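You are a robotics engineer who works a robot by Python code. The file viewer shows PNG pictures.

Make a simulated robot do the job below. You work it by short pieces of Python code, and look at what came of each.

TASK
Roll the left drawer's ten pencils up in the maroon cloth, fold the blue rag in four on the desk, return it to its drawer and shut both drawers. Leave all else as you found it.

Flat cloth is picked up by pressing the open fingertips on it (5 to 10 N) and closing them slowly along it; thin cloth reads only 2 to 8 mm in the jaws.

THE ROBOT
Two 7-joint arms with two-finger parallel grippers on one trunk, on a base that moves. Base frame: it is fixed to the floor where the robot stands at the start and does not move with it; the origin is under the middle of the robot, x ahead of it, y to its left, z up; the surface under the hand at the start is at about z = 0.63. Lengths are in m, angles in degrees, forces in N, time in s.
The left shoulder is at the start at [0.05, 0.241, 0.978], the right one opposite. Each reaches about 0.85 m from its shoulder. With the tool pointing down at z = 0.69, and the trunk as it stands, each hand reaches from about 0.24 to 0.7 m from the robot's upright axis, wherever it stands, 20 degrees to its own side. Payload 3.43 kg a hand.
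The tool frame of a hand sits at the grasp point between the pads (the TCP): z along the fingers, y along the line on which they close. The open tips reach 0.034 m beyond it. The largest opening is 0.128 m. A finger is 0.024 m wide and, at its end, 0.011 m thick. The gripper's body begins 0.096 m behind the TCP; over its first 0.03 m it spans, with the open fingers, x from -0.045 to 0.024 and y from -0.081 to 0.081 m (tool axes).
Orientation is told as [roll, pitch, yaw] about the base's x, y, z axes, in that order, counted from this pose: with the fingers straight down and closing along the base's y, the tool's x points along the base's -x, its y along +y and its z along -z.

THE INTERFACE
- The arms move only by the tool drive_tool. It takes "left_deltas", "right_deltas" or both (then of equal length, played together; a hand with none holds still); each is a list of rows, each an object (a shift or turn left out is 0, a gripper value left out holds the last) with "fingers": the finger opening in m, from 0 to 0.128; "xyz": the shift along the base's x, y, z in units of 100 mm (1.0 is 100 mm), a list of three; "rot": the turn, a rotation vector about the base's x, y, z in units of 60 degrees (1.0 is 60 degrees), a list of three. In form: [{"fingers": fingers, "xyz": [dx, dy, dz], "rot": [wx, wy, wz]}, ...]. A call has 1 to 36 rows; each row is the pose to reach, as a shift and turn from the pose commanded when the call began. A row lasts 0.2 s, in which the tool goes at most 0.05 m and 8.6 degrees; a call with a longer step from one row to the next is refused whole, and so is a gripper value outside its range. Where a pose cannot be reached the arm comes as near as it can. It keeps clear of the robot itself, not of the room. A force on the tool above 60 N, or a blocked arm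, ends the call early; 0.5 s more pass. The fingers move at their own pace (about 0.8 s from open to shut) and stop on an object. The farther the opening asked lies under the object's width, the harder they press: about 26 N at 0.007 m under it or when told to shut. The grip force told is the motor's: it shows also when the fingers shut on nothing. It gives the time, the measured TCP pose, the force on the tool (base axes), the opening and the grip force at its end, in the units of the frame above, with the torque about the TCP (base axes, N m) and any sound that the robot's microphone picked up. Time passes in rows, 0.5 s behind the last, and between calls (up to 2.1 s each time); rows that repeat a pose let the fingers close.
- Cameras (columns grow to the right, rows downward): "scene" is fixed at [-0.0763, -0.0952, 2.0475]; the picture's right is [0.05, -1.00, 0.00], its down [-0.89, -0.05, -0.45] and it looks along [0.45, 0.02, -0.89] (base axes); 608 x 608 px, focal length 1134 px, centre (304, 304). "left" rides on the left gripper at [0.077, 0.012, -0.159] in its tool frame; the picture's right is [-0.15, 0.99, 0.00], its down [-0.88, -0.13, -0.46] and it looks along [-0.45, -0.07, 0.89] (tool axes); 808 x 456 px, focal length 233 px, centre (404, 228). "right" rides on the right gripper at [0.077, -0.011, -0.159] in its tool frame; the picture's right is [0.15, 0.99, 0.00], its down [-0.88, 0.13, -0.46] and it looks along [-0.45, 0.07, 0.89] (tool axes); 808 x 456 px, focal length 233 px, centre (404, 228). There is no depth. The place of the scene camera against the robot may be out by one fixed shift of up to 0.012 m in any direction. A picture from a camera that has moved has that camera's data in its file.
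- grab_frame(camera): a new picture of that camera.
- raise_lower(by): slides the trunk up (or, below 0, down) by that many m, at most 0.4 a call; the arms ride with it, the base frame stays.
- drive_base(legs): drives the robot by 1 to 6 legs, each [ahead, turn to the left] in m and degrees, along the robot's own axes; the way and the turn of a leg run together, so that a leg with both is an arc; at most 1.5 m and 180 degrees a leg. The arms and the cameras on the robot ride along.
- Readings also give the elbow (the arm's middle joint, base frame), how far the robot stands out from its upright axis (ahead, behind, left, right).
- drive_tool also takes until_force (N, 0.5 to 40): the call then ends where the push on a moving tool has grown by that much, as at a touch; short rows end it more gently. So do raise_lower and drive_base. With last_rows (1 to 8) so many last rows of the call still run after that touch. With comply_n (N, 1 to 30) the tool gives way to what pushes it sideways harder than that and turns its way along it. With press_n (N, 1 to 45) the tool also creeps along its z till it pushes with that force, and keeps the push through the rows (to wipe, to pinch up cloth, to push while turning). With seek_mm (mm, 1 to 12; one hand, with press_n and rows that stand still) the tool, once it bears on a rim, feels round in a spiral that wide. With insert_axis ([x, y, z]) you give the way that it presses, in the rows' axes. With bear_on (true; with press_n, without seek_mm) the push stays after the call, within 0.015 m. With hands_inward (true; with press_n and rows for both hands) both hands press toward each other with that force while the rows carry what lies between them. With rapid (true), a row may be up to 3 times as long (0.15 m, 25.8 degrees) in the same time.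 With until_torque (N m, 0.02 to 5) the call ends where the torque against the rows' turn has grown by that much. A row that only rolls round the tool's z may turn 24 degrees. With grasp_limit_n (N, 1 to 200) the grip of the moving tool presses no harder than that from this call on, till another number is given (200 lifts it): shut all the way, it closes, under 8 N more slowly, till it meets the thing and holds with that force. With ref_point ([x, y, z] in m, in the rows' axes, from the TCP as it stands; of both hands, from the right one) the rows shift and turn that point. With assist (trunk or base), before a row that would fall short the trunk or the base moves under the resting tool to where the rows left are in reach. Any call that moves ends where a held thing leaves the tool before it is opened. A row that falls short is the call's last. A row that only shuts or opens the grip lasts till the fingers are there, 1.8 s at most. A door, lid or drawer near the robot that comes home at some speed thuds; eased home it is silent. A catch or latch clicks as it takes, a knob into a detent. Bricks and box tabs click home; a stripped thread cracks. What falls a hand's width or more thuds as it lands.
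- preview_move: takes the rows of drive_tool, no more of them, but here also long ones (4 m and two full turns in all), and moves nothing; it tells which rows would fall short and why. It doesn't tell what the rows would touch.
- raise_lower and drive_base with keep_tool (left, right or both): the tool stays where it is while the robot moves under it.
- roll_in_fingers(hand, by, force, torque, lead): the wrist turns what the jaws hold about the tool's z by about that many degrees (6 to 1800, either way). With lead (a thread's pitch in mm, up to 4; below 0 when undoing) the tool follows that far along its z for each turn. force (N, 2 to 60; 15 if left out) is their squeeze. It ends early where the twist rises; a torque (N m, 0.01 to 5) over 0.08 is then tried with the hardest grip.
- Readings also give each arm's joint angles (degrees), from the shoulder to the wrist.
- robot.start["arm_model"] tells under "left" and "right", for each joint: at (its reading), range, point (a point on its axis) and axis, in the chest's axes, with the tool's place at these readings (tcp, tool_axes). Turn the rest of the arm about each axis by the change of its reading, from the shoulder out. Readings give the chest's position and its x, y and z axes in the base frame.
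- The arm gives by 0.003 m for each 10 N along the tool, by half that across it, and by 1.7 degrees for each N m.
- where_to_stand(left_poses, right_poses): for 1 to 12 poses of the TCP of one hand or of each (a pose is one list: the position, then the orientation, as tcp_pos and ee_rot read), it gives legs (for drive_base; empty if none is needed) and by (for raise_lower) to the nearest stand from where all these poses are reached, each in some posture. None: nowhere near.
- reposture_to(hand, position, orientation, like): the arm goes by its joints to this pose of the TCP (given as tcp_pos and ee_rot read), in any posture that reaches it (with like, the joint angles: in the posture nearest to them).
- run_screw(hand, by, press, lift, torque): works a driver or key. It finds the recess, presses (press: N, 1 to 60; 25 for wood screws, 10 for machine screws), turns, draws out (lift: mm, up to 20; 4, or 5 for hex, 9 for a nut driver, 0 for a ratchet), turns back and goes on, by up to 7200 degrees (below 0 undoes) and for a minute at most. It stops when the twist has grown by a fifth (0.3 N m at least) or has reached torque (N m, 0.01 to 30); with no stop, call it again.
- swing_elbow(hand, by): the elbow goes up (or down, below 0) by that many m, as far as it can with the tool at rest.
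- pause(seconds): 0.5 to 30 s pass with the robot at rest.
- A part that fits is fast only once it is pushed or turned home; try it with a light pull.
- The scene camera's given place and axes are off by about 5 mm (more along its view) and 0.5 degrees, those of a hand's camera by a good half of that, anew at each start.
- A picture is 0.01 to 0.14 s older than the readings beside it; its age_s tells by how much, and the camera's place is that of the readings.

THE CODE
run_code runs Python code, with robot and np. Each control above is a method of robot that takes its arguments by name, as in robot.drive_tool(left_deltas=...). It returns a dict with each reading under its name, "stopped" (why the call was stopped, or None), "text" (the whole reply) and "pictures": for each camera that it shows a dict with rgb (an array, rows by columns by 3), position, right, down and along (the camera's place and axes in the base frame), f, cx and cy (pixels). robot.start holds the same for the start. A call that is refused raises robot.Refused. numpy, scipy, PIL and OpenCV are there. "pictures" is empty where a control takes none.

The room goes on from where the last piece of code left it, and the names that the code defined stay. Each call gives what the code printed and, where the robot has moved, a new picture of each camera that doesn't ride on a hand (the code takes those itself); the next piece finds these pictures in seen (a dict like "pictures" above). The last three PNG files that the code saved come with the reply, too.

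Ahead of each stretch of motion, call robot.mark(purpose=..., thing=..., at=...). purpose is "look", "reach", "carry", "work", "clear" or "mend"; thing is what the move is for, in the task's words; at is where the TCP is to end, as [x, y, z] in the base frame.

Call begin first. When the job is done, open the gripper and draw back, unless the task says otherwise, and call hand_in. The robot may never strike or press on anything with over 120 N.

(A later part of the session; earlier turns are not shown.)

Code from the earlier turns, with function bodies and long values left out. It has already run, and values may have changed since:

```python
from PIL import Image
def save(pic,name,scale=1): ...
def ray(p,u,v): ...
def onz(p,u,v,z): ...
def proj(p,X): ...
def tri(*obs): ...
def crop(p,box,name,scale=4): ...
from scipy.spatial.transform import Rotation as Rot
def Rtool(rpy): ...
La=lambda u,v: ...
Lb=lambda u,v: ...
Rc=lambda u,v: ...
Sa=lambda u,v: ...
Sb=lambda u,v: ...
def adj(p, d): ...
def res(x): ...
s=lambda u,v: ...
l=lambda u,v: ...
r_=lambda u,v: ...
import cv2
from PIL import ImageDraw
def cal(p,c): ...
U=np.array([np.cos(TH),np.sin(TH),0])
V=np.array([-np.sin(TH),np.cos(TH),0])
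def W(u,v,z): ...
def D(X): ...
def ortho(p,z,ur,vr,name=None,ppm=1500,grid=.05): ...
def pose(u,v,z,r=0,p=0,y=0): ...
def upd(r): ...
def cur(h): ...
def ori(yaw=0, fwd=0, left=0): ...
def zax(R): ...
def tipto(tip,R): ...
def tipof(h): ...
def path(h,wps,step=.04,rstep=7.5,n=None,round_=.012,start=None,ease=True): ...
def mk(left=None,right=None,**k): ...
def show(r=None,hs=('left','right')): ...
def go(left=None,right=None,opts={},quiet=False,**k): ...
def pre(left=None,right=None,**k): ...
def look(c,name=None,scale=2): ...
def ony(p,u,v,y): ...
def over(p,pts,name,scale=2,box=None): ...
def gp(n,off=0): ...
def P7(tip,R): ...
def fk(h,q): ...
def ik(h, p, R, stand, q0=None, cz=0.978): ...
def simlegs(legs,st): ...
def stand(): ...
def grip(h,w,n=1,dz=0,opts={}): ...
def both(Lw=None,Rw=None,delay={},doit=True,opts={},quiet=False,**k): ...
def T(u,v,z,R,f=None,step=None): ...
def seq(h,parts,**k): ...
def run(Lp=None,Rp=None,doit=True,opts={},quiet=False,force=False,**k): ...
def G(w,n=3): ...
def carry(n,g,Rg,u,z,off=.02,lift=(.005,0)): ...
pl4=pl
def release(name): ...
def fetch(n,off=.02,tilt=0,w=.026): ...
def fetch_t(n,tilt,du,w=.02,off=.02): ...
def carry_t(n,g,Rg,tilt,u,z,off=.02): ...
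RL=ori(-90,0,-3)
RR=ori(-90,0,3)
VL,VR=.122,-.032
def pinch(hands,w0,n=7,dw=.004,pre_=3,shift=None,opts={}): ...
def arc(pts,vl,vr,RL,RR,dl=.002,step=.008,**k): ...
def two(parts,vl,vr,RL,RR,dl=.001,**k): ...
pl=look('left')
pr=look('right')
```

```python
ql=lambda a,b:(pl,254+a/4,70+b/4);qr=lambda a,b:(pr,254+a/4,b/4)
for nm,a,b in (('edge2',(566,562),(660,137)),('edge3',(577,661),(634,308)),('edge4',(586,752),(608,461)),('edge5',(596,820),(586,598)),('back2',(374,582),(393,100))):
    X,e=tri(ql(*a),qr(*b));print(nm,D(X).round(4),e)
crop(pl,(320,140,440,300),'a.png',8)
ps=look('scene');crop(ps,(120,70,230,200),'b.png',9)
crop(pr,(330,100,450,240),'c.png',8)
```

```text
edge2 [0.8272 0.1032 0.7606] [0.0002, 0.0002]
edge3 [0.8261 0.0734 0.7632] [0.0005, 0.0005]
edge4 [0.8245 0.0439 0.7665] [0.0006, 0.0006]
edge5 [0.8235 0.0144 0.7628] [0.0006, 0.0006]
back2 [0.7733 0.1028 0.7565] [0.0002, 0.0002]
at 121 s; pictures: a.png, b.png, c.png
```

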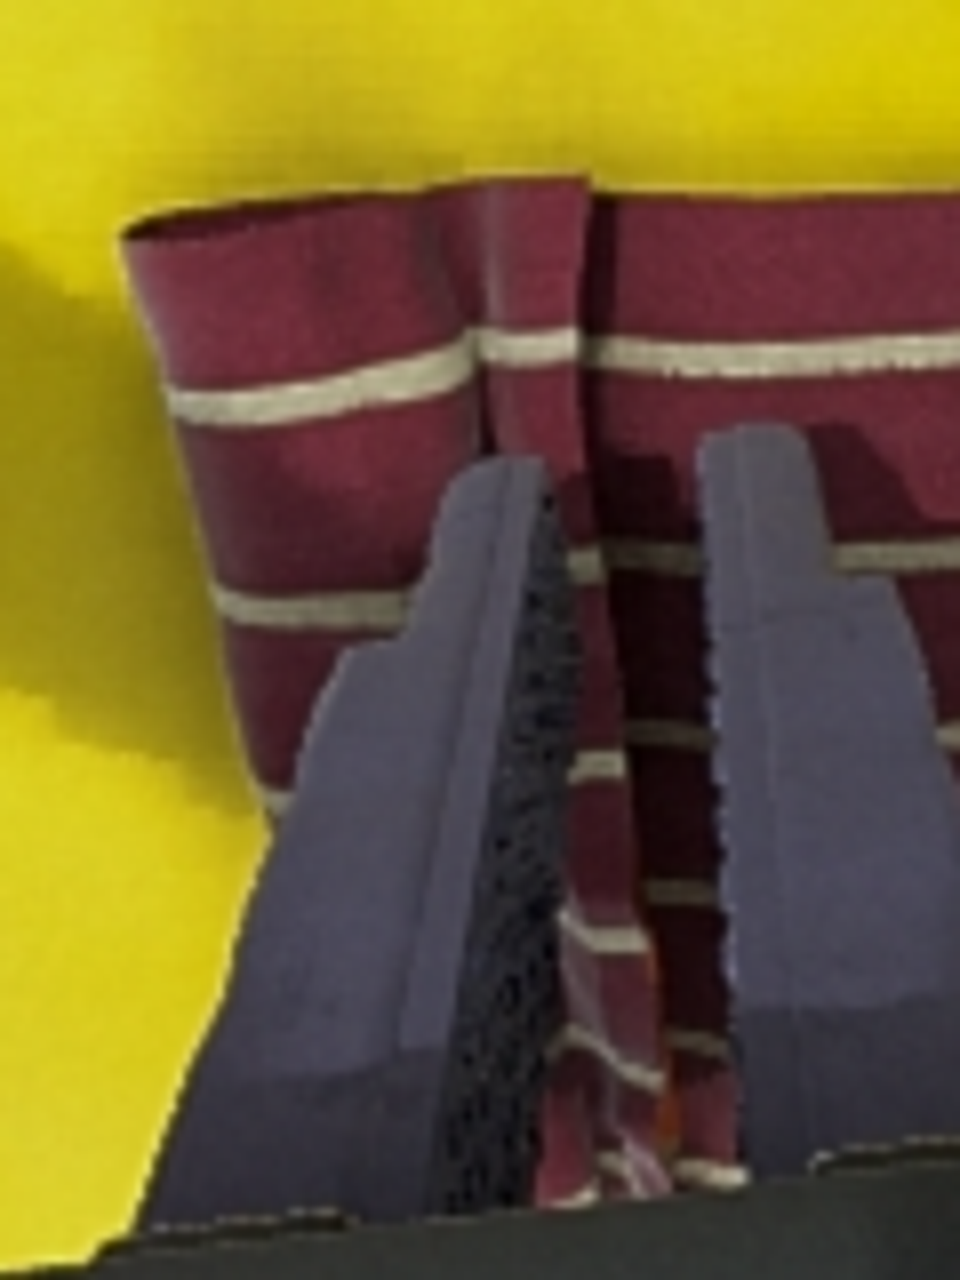

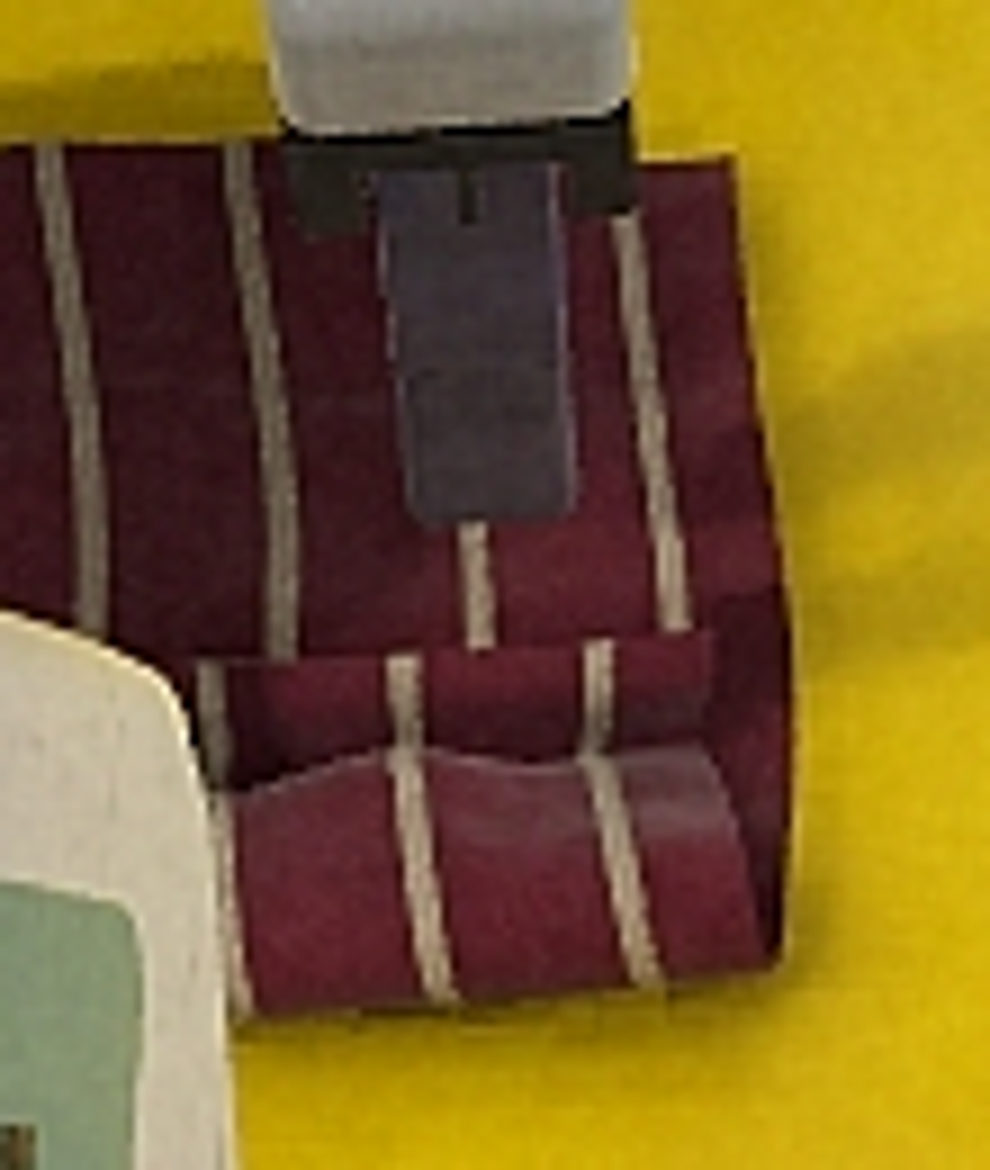

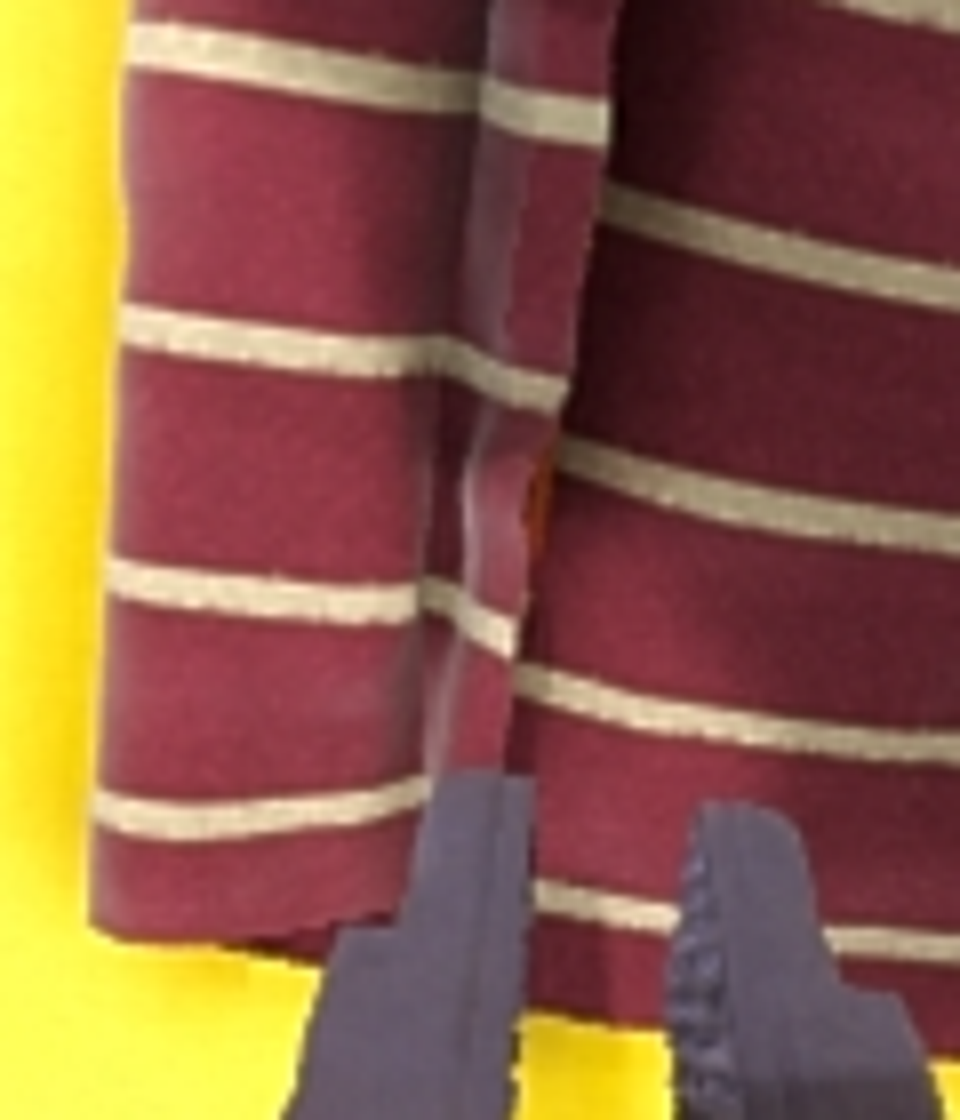

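```python
def oriL(lean,fwd): # lean about the closing axis first, then turn about the pencils' axis
    return Rot.from_rotvec(-V*np.radians(fwd))*ori(-90,0,lean)
sd=stand()
for lean in (15,25):
  for u in (.71,.73,.76):
    for t in (-30,-40,-50):
        o=[]
        for h,v,sg in (('left',.088,-1),('right',.004,1)):
            R=oriL(sg*lean,t);q,e,el=ik(h,tipto(W(u,v,.755),R),R,sd);o.append((e,q[3],q[5]))
        print(lean,u,t,o)
print('pelvis',[D(tri((pl4,a/2,b/2),(look('left'),404,228))[0]) for a,b in ()])
```

```text
15 0.71 -30 [(0.0, np.float64(48.0), np.float64(-109.0)), (0.0, np.float64(51.0), np.float64(105.0))]
15 0.71 -40 [(1.1, np.float64(19.0), np.float64(-112.0)), (0.0, np.float64(25.0), np.float64(112.0))]
15 0.71 -50 [(33.5, np.float64(25.0), np.float64(-112.0)), (29.2, np.float64(26.0), np.float64(112.0))]
15 0.73 -30 [(0.0, np.float64(36.0), np.float64(-110.0)), (0.0, np.float64(40.0), np.float64(107.0))]
15 0.73 -40 [(16.2, np.float64(17.0), np.float64(-112.0)), (12.1, np.float64(17.0), np.float64(112.0))]
15 0.73 -50 [(48.3, np.float64(23.0), np.float64(-112.0)), (44.2, np.float64(23.0), np.float64(112.0))]
15 0.76 -30 [(8.2, np.float64(8.0), np.float64(-112.0)), (3.9, np.float64(8.0), np.float64(112.0))]
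15 0.76 -40 [(39.4, np.float64(13.0), np.float64(-112.0)), (35.3, np.float64(13.0), np.float64(112.0))]
15 0.76 -50 [(70.9, np.float64(19.0), np.float64(-112.0)), (66.9, np.float64(20.0), np.float64(112.0))]
25 0.71 -30 [(0.0, np.float64(57.0), np.float64(-104.0)), (0.0, np.float64(59.0), np.float64(101.0))]
25 0.71 -40 [(0.0, np.float64(37.0), np.float64(-112.0)), (0.0, np.float64(40.0), np.float64(108.0))]
25 0.71 -50 [(14.8, np.float64(22.0), np.float64(-112.0)), (11.1, np.float64(22.0), np.float64(112.0))]
25 0.73 -30 [(0.0, np.float64(47.0), np.float64(-105.0)), (0.0, np.float64(49.0), np.float64(103.0))]
25 0.73 -40 [(0.6, np.float64(13.0), np.float64(-112.0)), (0.0, np.float64(22.0), np.float64(112.0))]
25 0.73 -50 [(29.9, np.float64(19.0), np.float64(-112.0)), (26.3, np.float64(20.0), np.float64(112.0))]
25 0.76 -30 [(0.0, np.float64(23.0), np.float64(-109.0)), (0.0, np.float64(29.0), np.float64(107.0))]
25 0.76 -40 [(24.4, np.float64(9.0), np.float64(-112.0)), (20.6, np.float64(10.0), np.float64(112.0))]
25 0.76 -50 [(53.0, np.float64(16.0), np.float64(-112.0)), (49.5, np.float64(16.0), np.float64(112.0))]
pelvis []
at 121 s; pictures: none, as the robot has not moved
```

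```python
LE=18;VL,VR=.088,.004;CZ=.0037
def HH(parts,step=.008,**k):
    # waypoints: (u, z of the tip centre, turn, opening, step), the same for both hands
    def mkp(v,sg):
        return [p if isinstance(p,tuple) else [T(w[0],v,w[1],oriL(sg*LE,w[2]),w[3] if len(w)>3 else None,w[4] if len(w)>4 else step) for w in p] for p in parts]
    k.setdefault('round_',.003)
    return run(mkp(VL,-1),mkp(VR,1),step=step,**k)
def pics(bl=(234,40,594,300),br=(234,20,594,300)):
    global pl,pr
    pl=look('left');pr=look('right');crop(pl,bl,'l.png',4);crop(pr,br,'r.png',4)
robot.mark(purpose='reach',thing='maroon cloth flap',at=tipto(W(.754,VR,.785),oriL(LE,0)).tolist())
r=HH([[(.756,.785,0,.075,.025)]])
pics()
```

```text
left tip(uvz) [0.7558 0.0888 0.7852] rot [0.1, -18.0, -80.3] F [1.6, 1.5, 1.0] w 0.0756 g 0.0 elbow [0.497, 0.497, 0.973] q [87.7, 24.7, -75.0, 81.7, 95.7, -88.6, -33.2]
right tip(uvz) [0.7556 0.0037 0.7848] rot [0.2, 18.0, -80.0] F [-0.6, -0.5, 0.4] w 0.0748 g 0.1 elbow [0.621, -0.208, 0.98] q [89.3, 26.8, -77.6, 83.1, -82.4, 86.7, -33.0]
["left joints allow a turn about the tool's z of: [130.0, -210.0]", "right joints allow a turn about the tool's z of: [210.0, -130.0]"] t 122.7 base [0.2231, 0.0904, 10.4] chest z 0.9791
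at 123 s; pictures: scene, l.png, r.png
```

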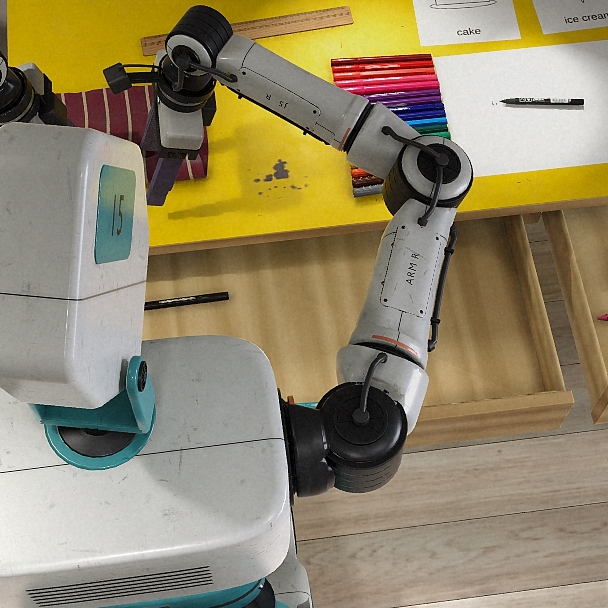

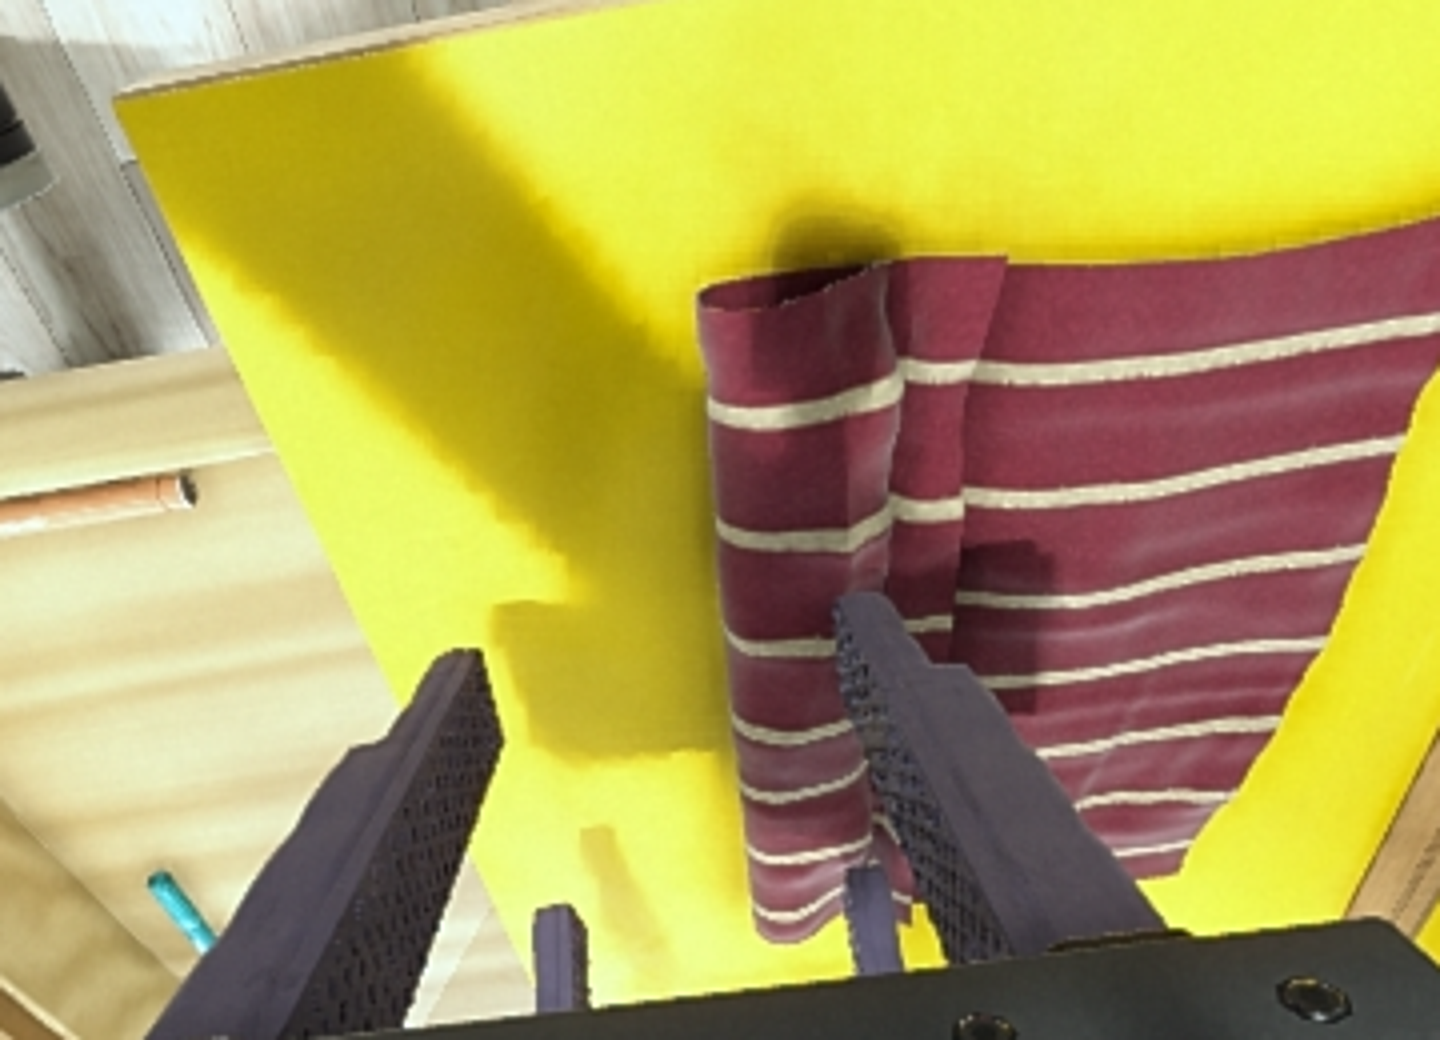

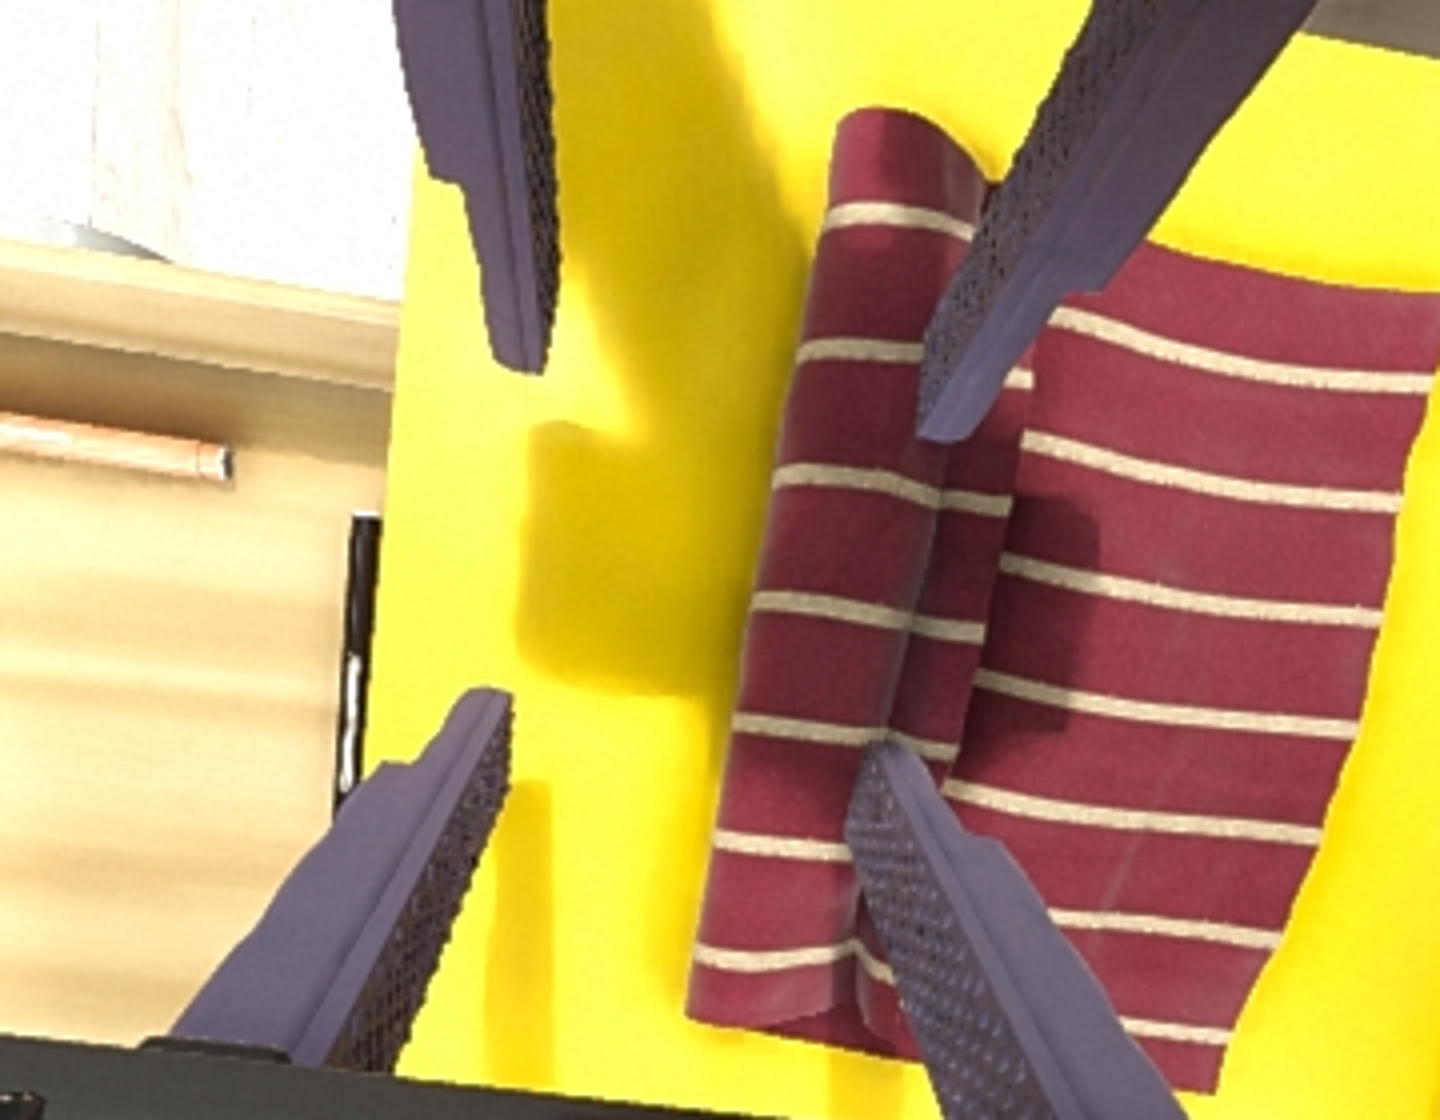

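```python
ql=lambda a,b:(pl,234+a/4,40+b/4);qr=lambda a,b:(pr,234+a/4,20+b/4)
for nm,a,b in (('edge2',(962,510),(1033,380)),('edge3',(952,622),(1009,505))):
    X,e=tri(ql(*a),qr(*b));print(nm,D(X).round(4),e)
def stripe_mask(p):
    a=p['rgb'].astype(float);return cv2.GaussianBlur(((a[...,1]/(a[...,0]+1)>.72)&(a[...,2]/(a[...,0]+1)>.5)&(a[...,2]/(a[...,0]+1)<.97)).astype('f4'),(0,0),.7)
def profile(ps,ur=(.74,.88),vr=(.03,.145),zr=(.74,.785),name='a.png',ppm=9000):
    us=np.arange(ur[0],ur[1],.0005);zs=np.arange(zr[1],zr[0],-.0005);vs=np.arange(vr[0],vr[1],.0007)
    uu,zz,vv=np.meshgrid(us,zs,vs,indexing='xy');X=uu[...,None]*U+vv[...,None]*V+zz[...,None]*np.array([0,0,1.])
    M=1
    for p in ps:
        q=proj(p,X.reshape(len(zs),-1,3))-.5;M=M*cv2.remap(stripe_mask(p),q[...,0].astype('f4'),q[...,1].astype('f4'),cv2.INTER_LINEAR).reshape(uu.shape)
    A=M.sum(2);A=(255*A/A.max()).astype('u1');im=Image.fromarray(A).resize((int((ur[1]-ur[0])*ppm),int((zr[1]-zr[0])*ppm)),Image.BICUBIC).convert('RGB');d=ImageDraw.Draw(im,'RGBA')
    for u in np.arange(ur[0],ur[1],.01): xx=(u-ur[0])*ppm;d.line([xx,0,xx,im.height],fill=(0,255,255,110));d.text((xx+2,2),'%.2f'%u,font_size=15,fill=(255,255,0))
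    for z in np.arange(zr[0],zr[1],.01): y=(zr[1]-z)*ppm;d.line([0,y,im.width,y],fill=(0,255,255,110));d.text((2,y-16),'%.2f'%z,font_size=15,fill=(255,255,0))
    im.save(name)
profile([pl,pr],vr=(.035,.115))
```

```text
edge2 [0.8265 0.1033 0.7606] [0.0005, 0.0005]
edge3 [0.8253 0.074  0.7634] [0.0003, 0.0003]
at 123 s; pictures: a.png
```

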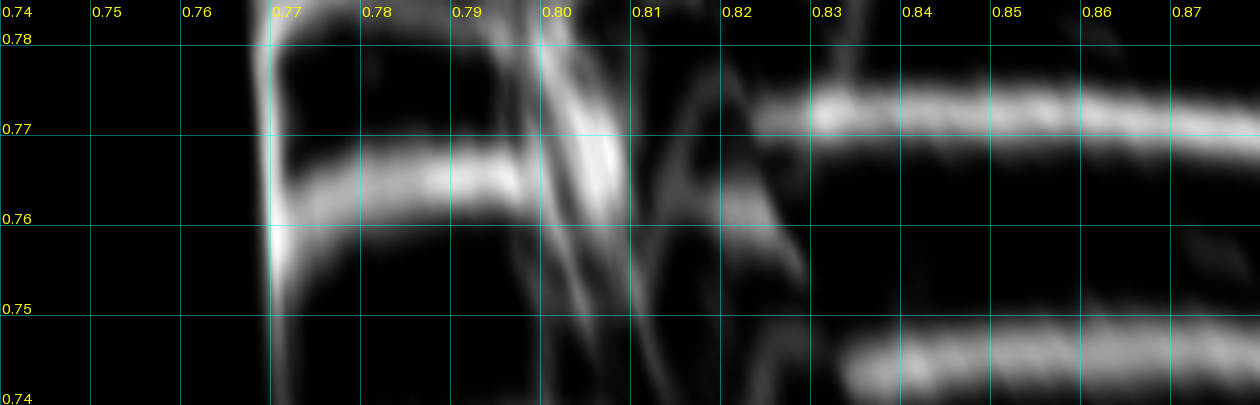

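```python
robot.mark(purpose='work',thing='maroon cloth flap',at=tipto(W(.775,VR,.764),oriL(LE,0)).tolist())
r=HH([[(.753,.7638,0,None,.008),(.775,.7632,0,None,.005)]],round_=.002,ease=False)
pics()
```

```text
left tip(uvz) [0.7754 0.0876 0.7633] rot [0.0, -18.0, -79.9] F [-1.1, -0.9, 1.9] w 0.0756 g 0.1 elbow [0.503, 0.487, 0.963] q [85.8, 22.5, -75.5, 76.3, 93.9, -87.1, -36.7]
right tip(uvz) [0.7749 0.0051 0.7632] rot [-0.3, 18.1, -80.0] F [-1.8, -1.2, 1.1] w 0.0748 g 0.1 elbow [0.623, -0.196, 0.971] q [87.5, 24.3, -78.4, 77.0, -83.4, 85.5, -37.2]
["left joints allow a turn about the tool's z of: [130.0, -210.0]", "right joints allow a turn about the tool's z of: [210.0, -130.0]"] t 124.6 base [0.2231, 0.0904, 10.4] chest z 0.9791
at 125 s; pictures: scene, l.png, r.png
```

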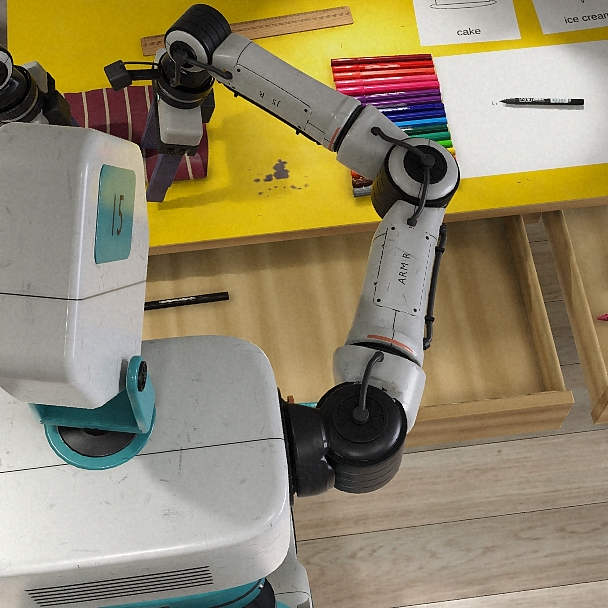

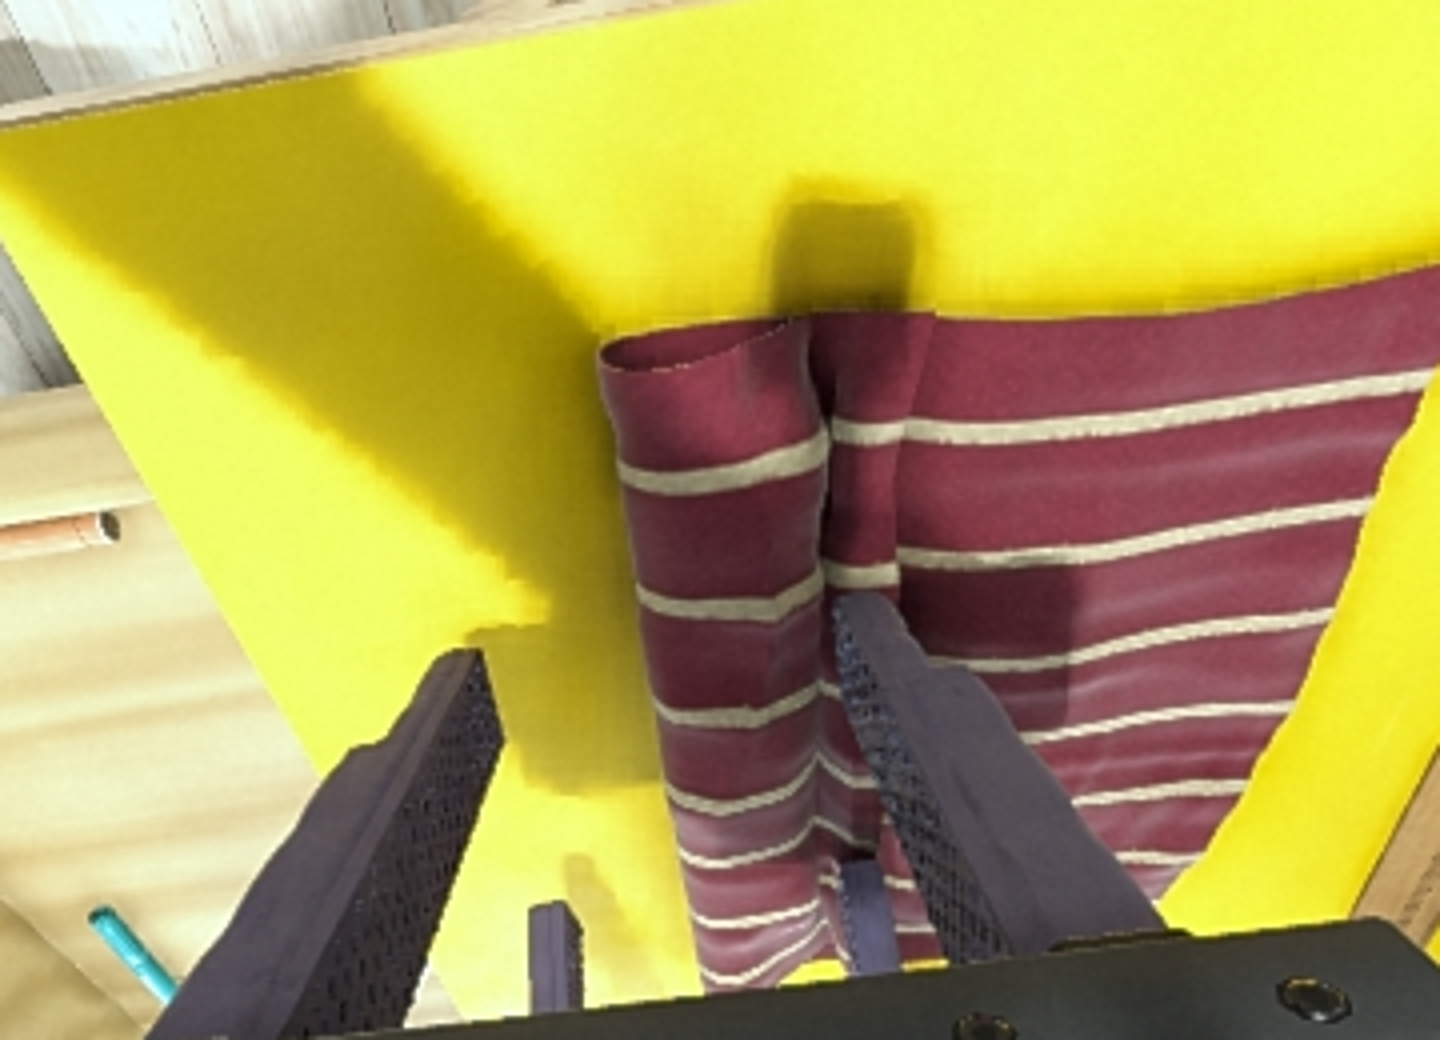

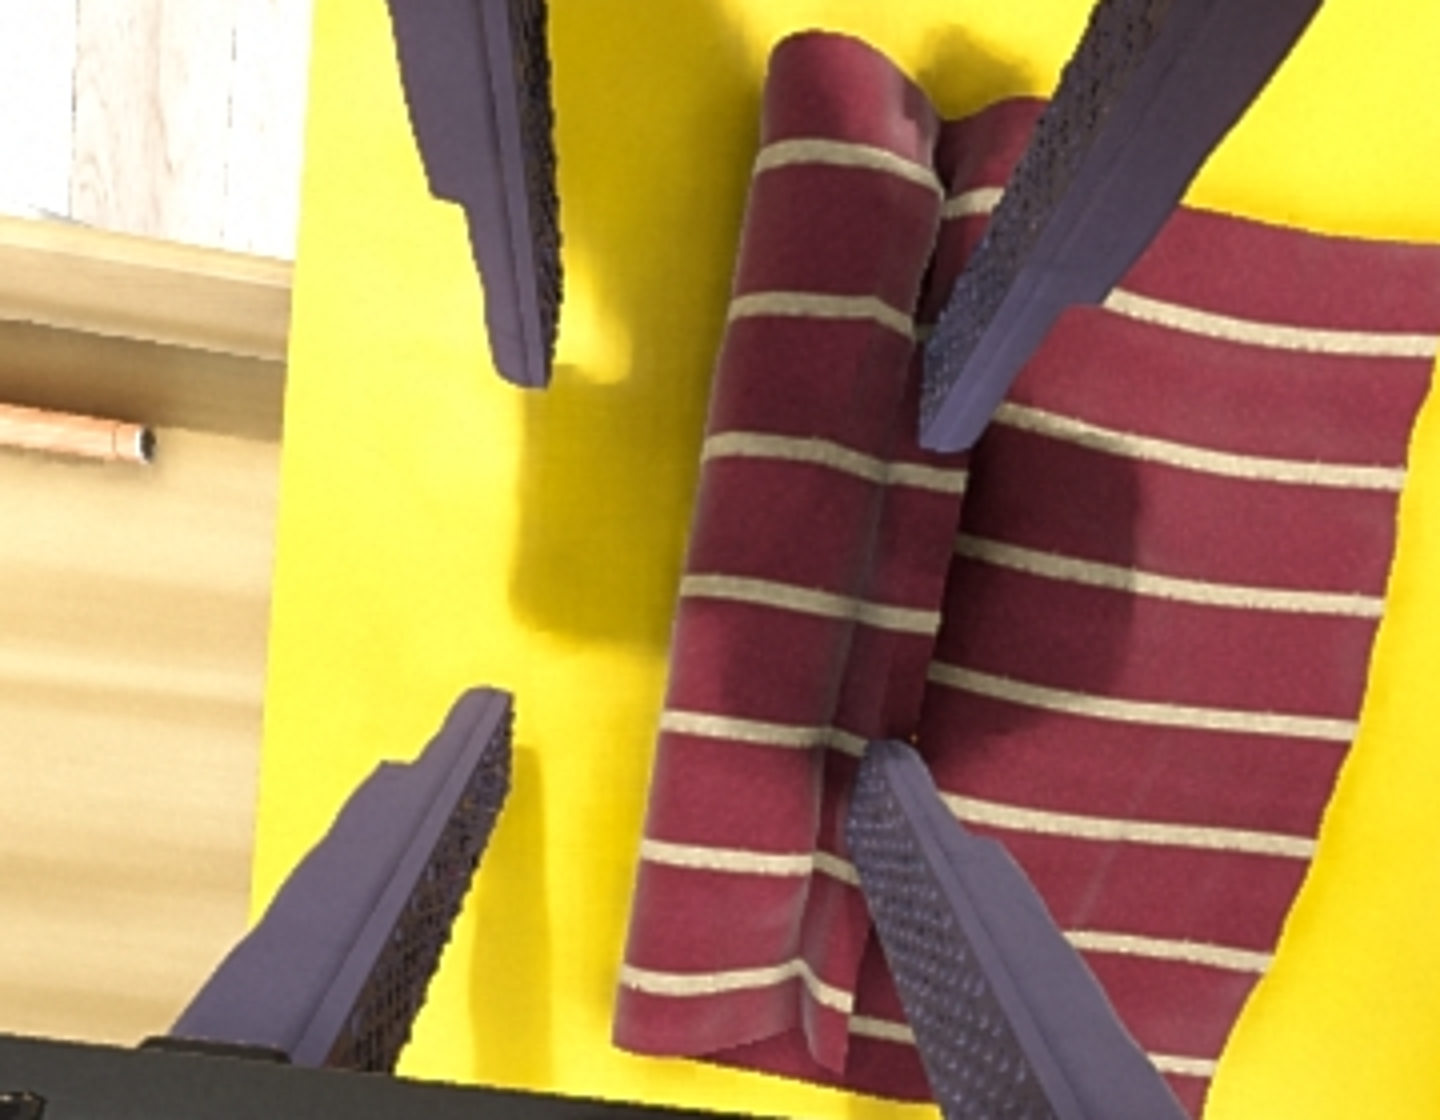

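```python
robot.mark(purpose='work',thing='maroon cloth flap',at=tipto(W(.773,VR,.76),oriL(LE,0)).tolist())
r=HH([[(.765,.769,0,None,.01),(.750,.768,0,None,.01)],[(.750,.7597,0,None,.005)],[(.772,.7592,0,None,.005)]],round_=.002,ease=False)
pics()
```

```text
left tip(uvz) [0.7724 0.0879 0.7591] rot [0.0, -18.0, -80.0] F [-1.3, 0.4, 2.0] w 0.0756 g 0.1 elbow [0.502, 0.489, 0.9581] q [84.9, 22.9, -75.0, 77.4, 93.2, -87.1, -36.2]
right tip(uvz) [0.7724 0.0033 0.7594] rot [0.2, 18.0, -79.9] F [-1.6, -0.4, 0.6] w 0.0748 g 0.1 elbow [0.622, -0.2, 0.968] q [87.0, 25.2, -78.5, 78.7, -84.1, 85.0, -36.6]
["left joints allow a turn about the tool's z of: [130.0, -210.0]", "right joints allow a turn about the tool's z of: [210.0, -130.0]"] t 127.0 base [0.2231, 0.0904, 10.4] chest z 0.9791
at 127 s; pictures: scene, l.png, r.png
```

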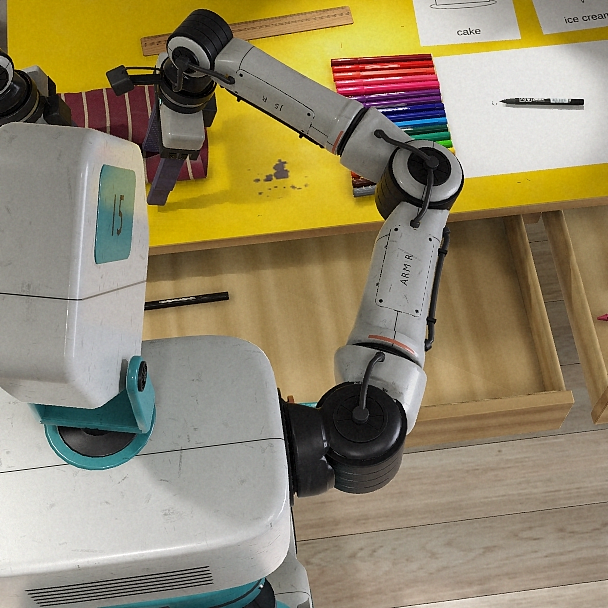

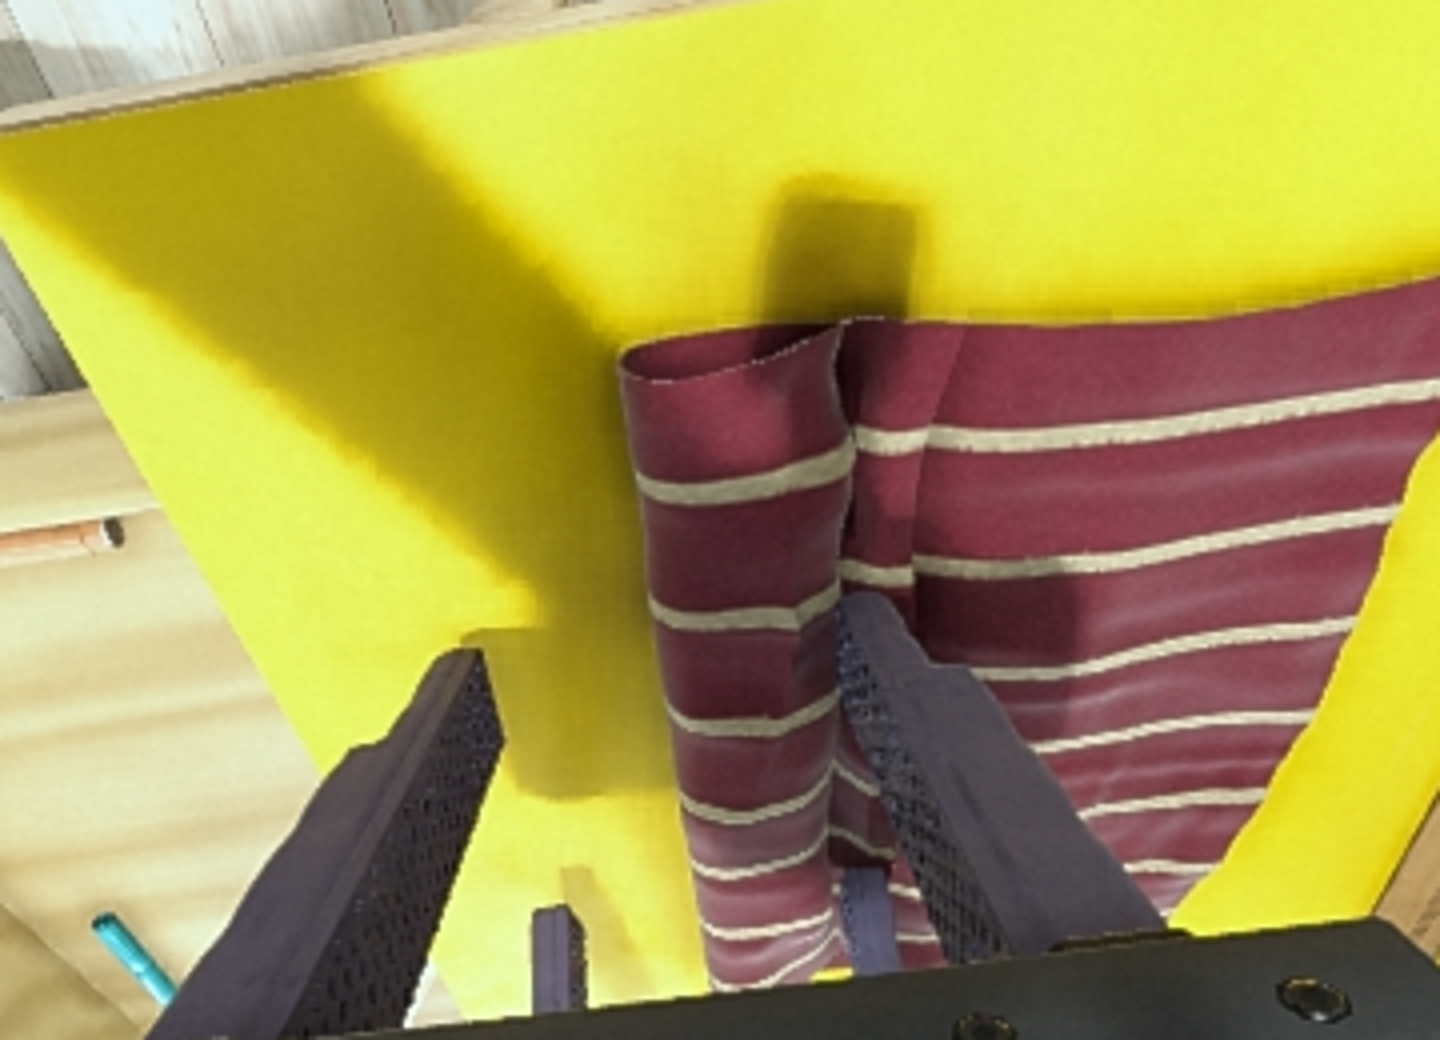

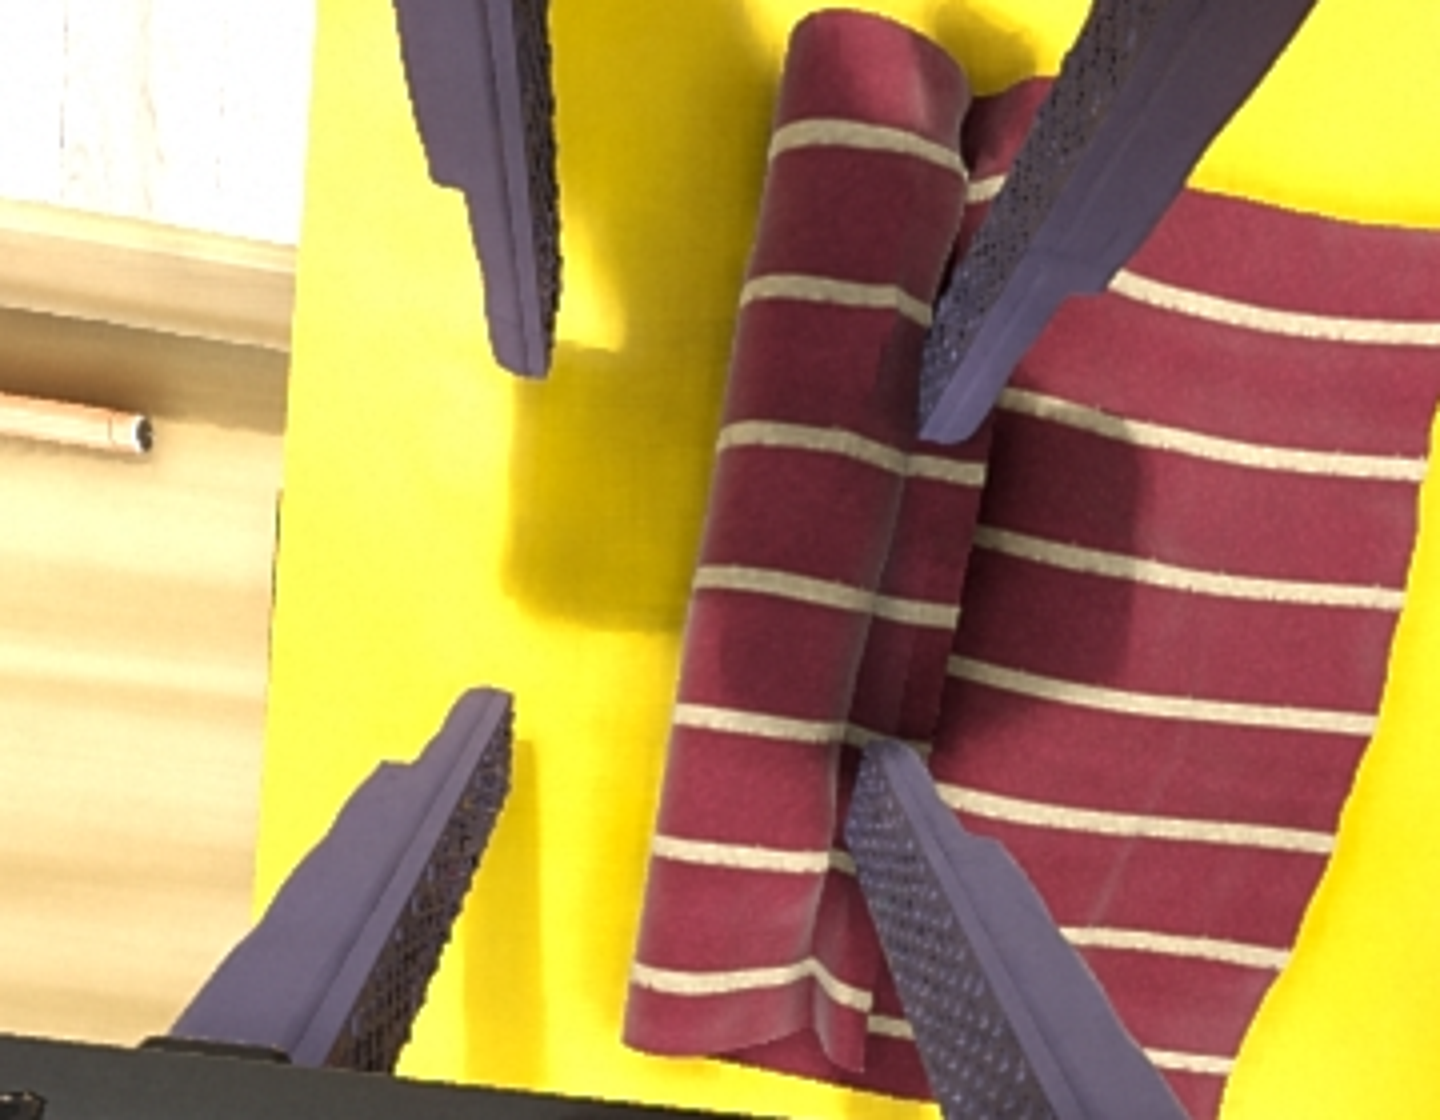

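```python
robot.mark(purpose='work',thing='maroon cloth flap',at=tipto(W(.79,VR,.7465),oriL(LE,0)).tolist())
r=HH([[(.7765,.753,0,None,.004),(.786,.752,0,None,.004),(.7895,.749,0,None,.004),(.790,.7462,0,None,.004)]],round_=.001,ease=False)
pics()
```

```text
left tip(uvz) [0.7904 0.0877 0.7503] rot [0.5, -18.2, -80.2] F [-2.2, 0.4, 7.5] w 0.0754 g 0.1 elbow [0.507, 0.479, 0.955] q [84.3, 20.9, -75.1, 72.2, 92.3, -86.3, -39.9]
right tip(uvz) [0.79   0.0042 0.7464] rot [-0.3, 18.1, -80.1] F [-1.9, -1.0, 0.5] w 0.0748 g 0.1 elbow [0.624, -0.186, 0.963] q [86.1, 22.6, -78.9, 72.4, -84.4, 84.4, -40.4]
["left joints allow a turn about the tool's z of: [130.0, -210.0]", "right joints allow a turn about the tool's z of: [210.0, -130.0]"] t 128.7 base [0.2231, 0.0904, 10.4] chest z 0.9792
at 129 s; pictures: scene, l.png, r.png
```

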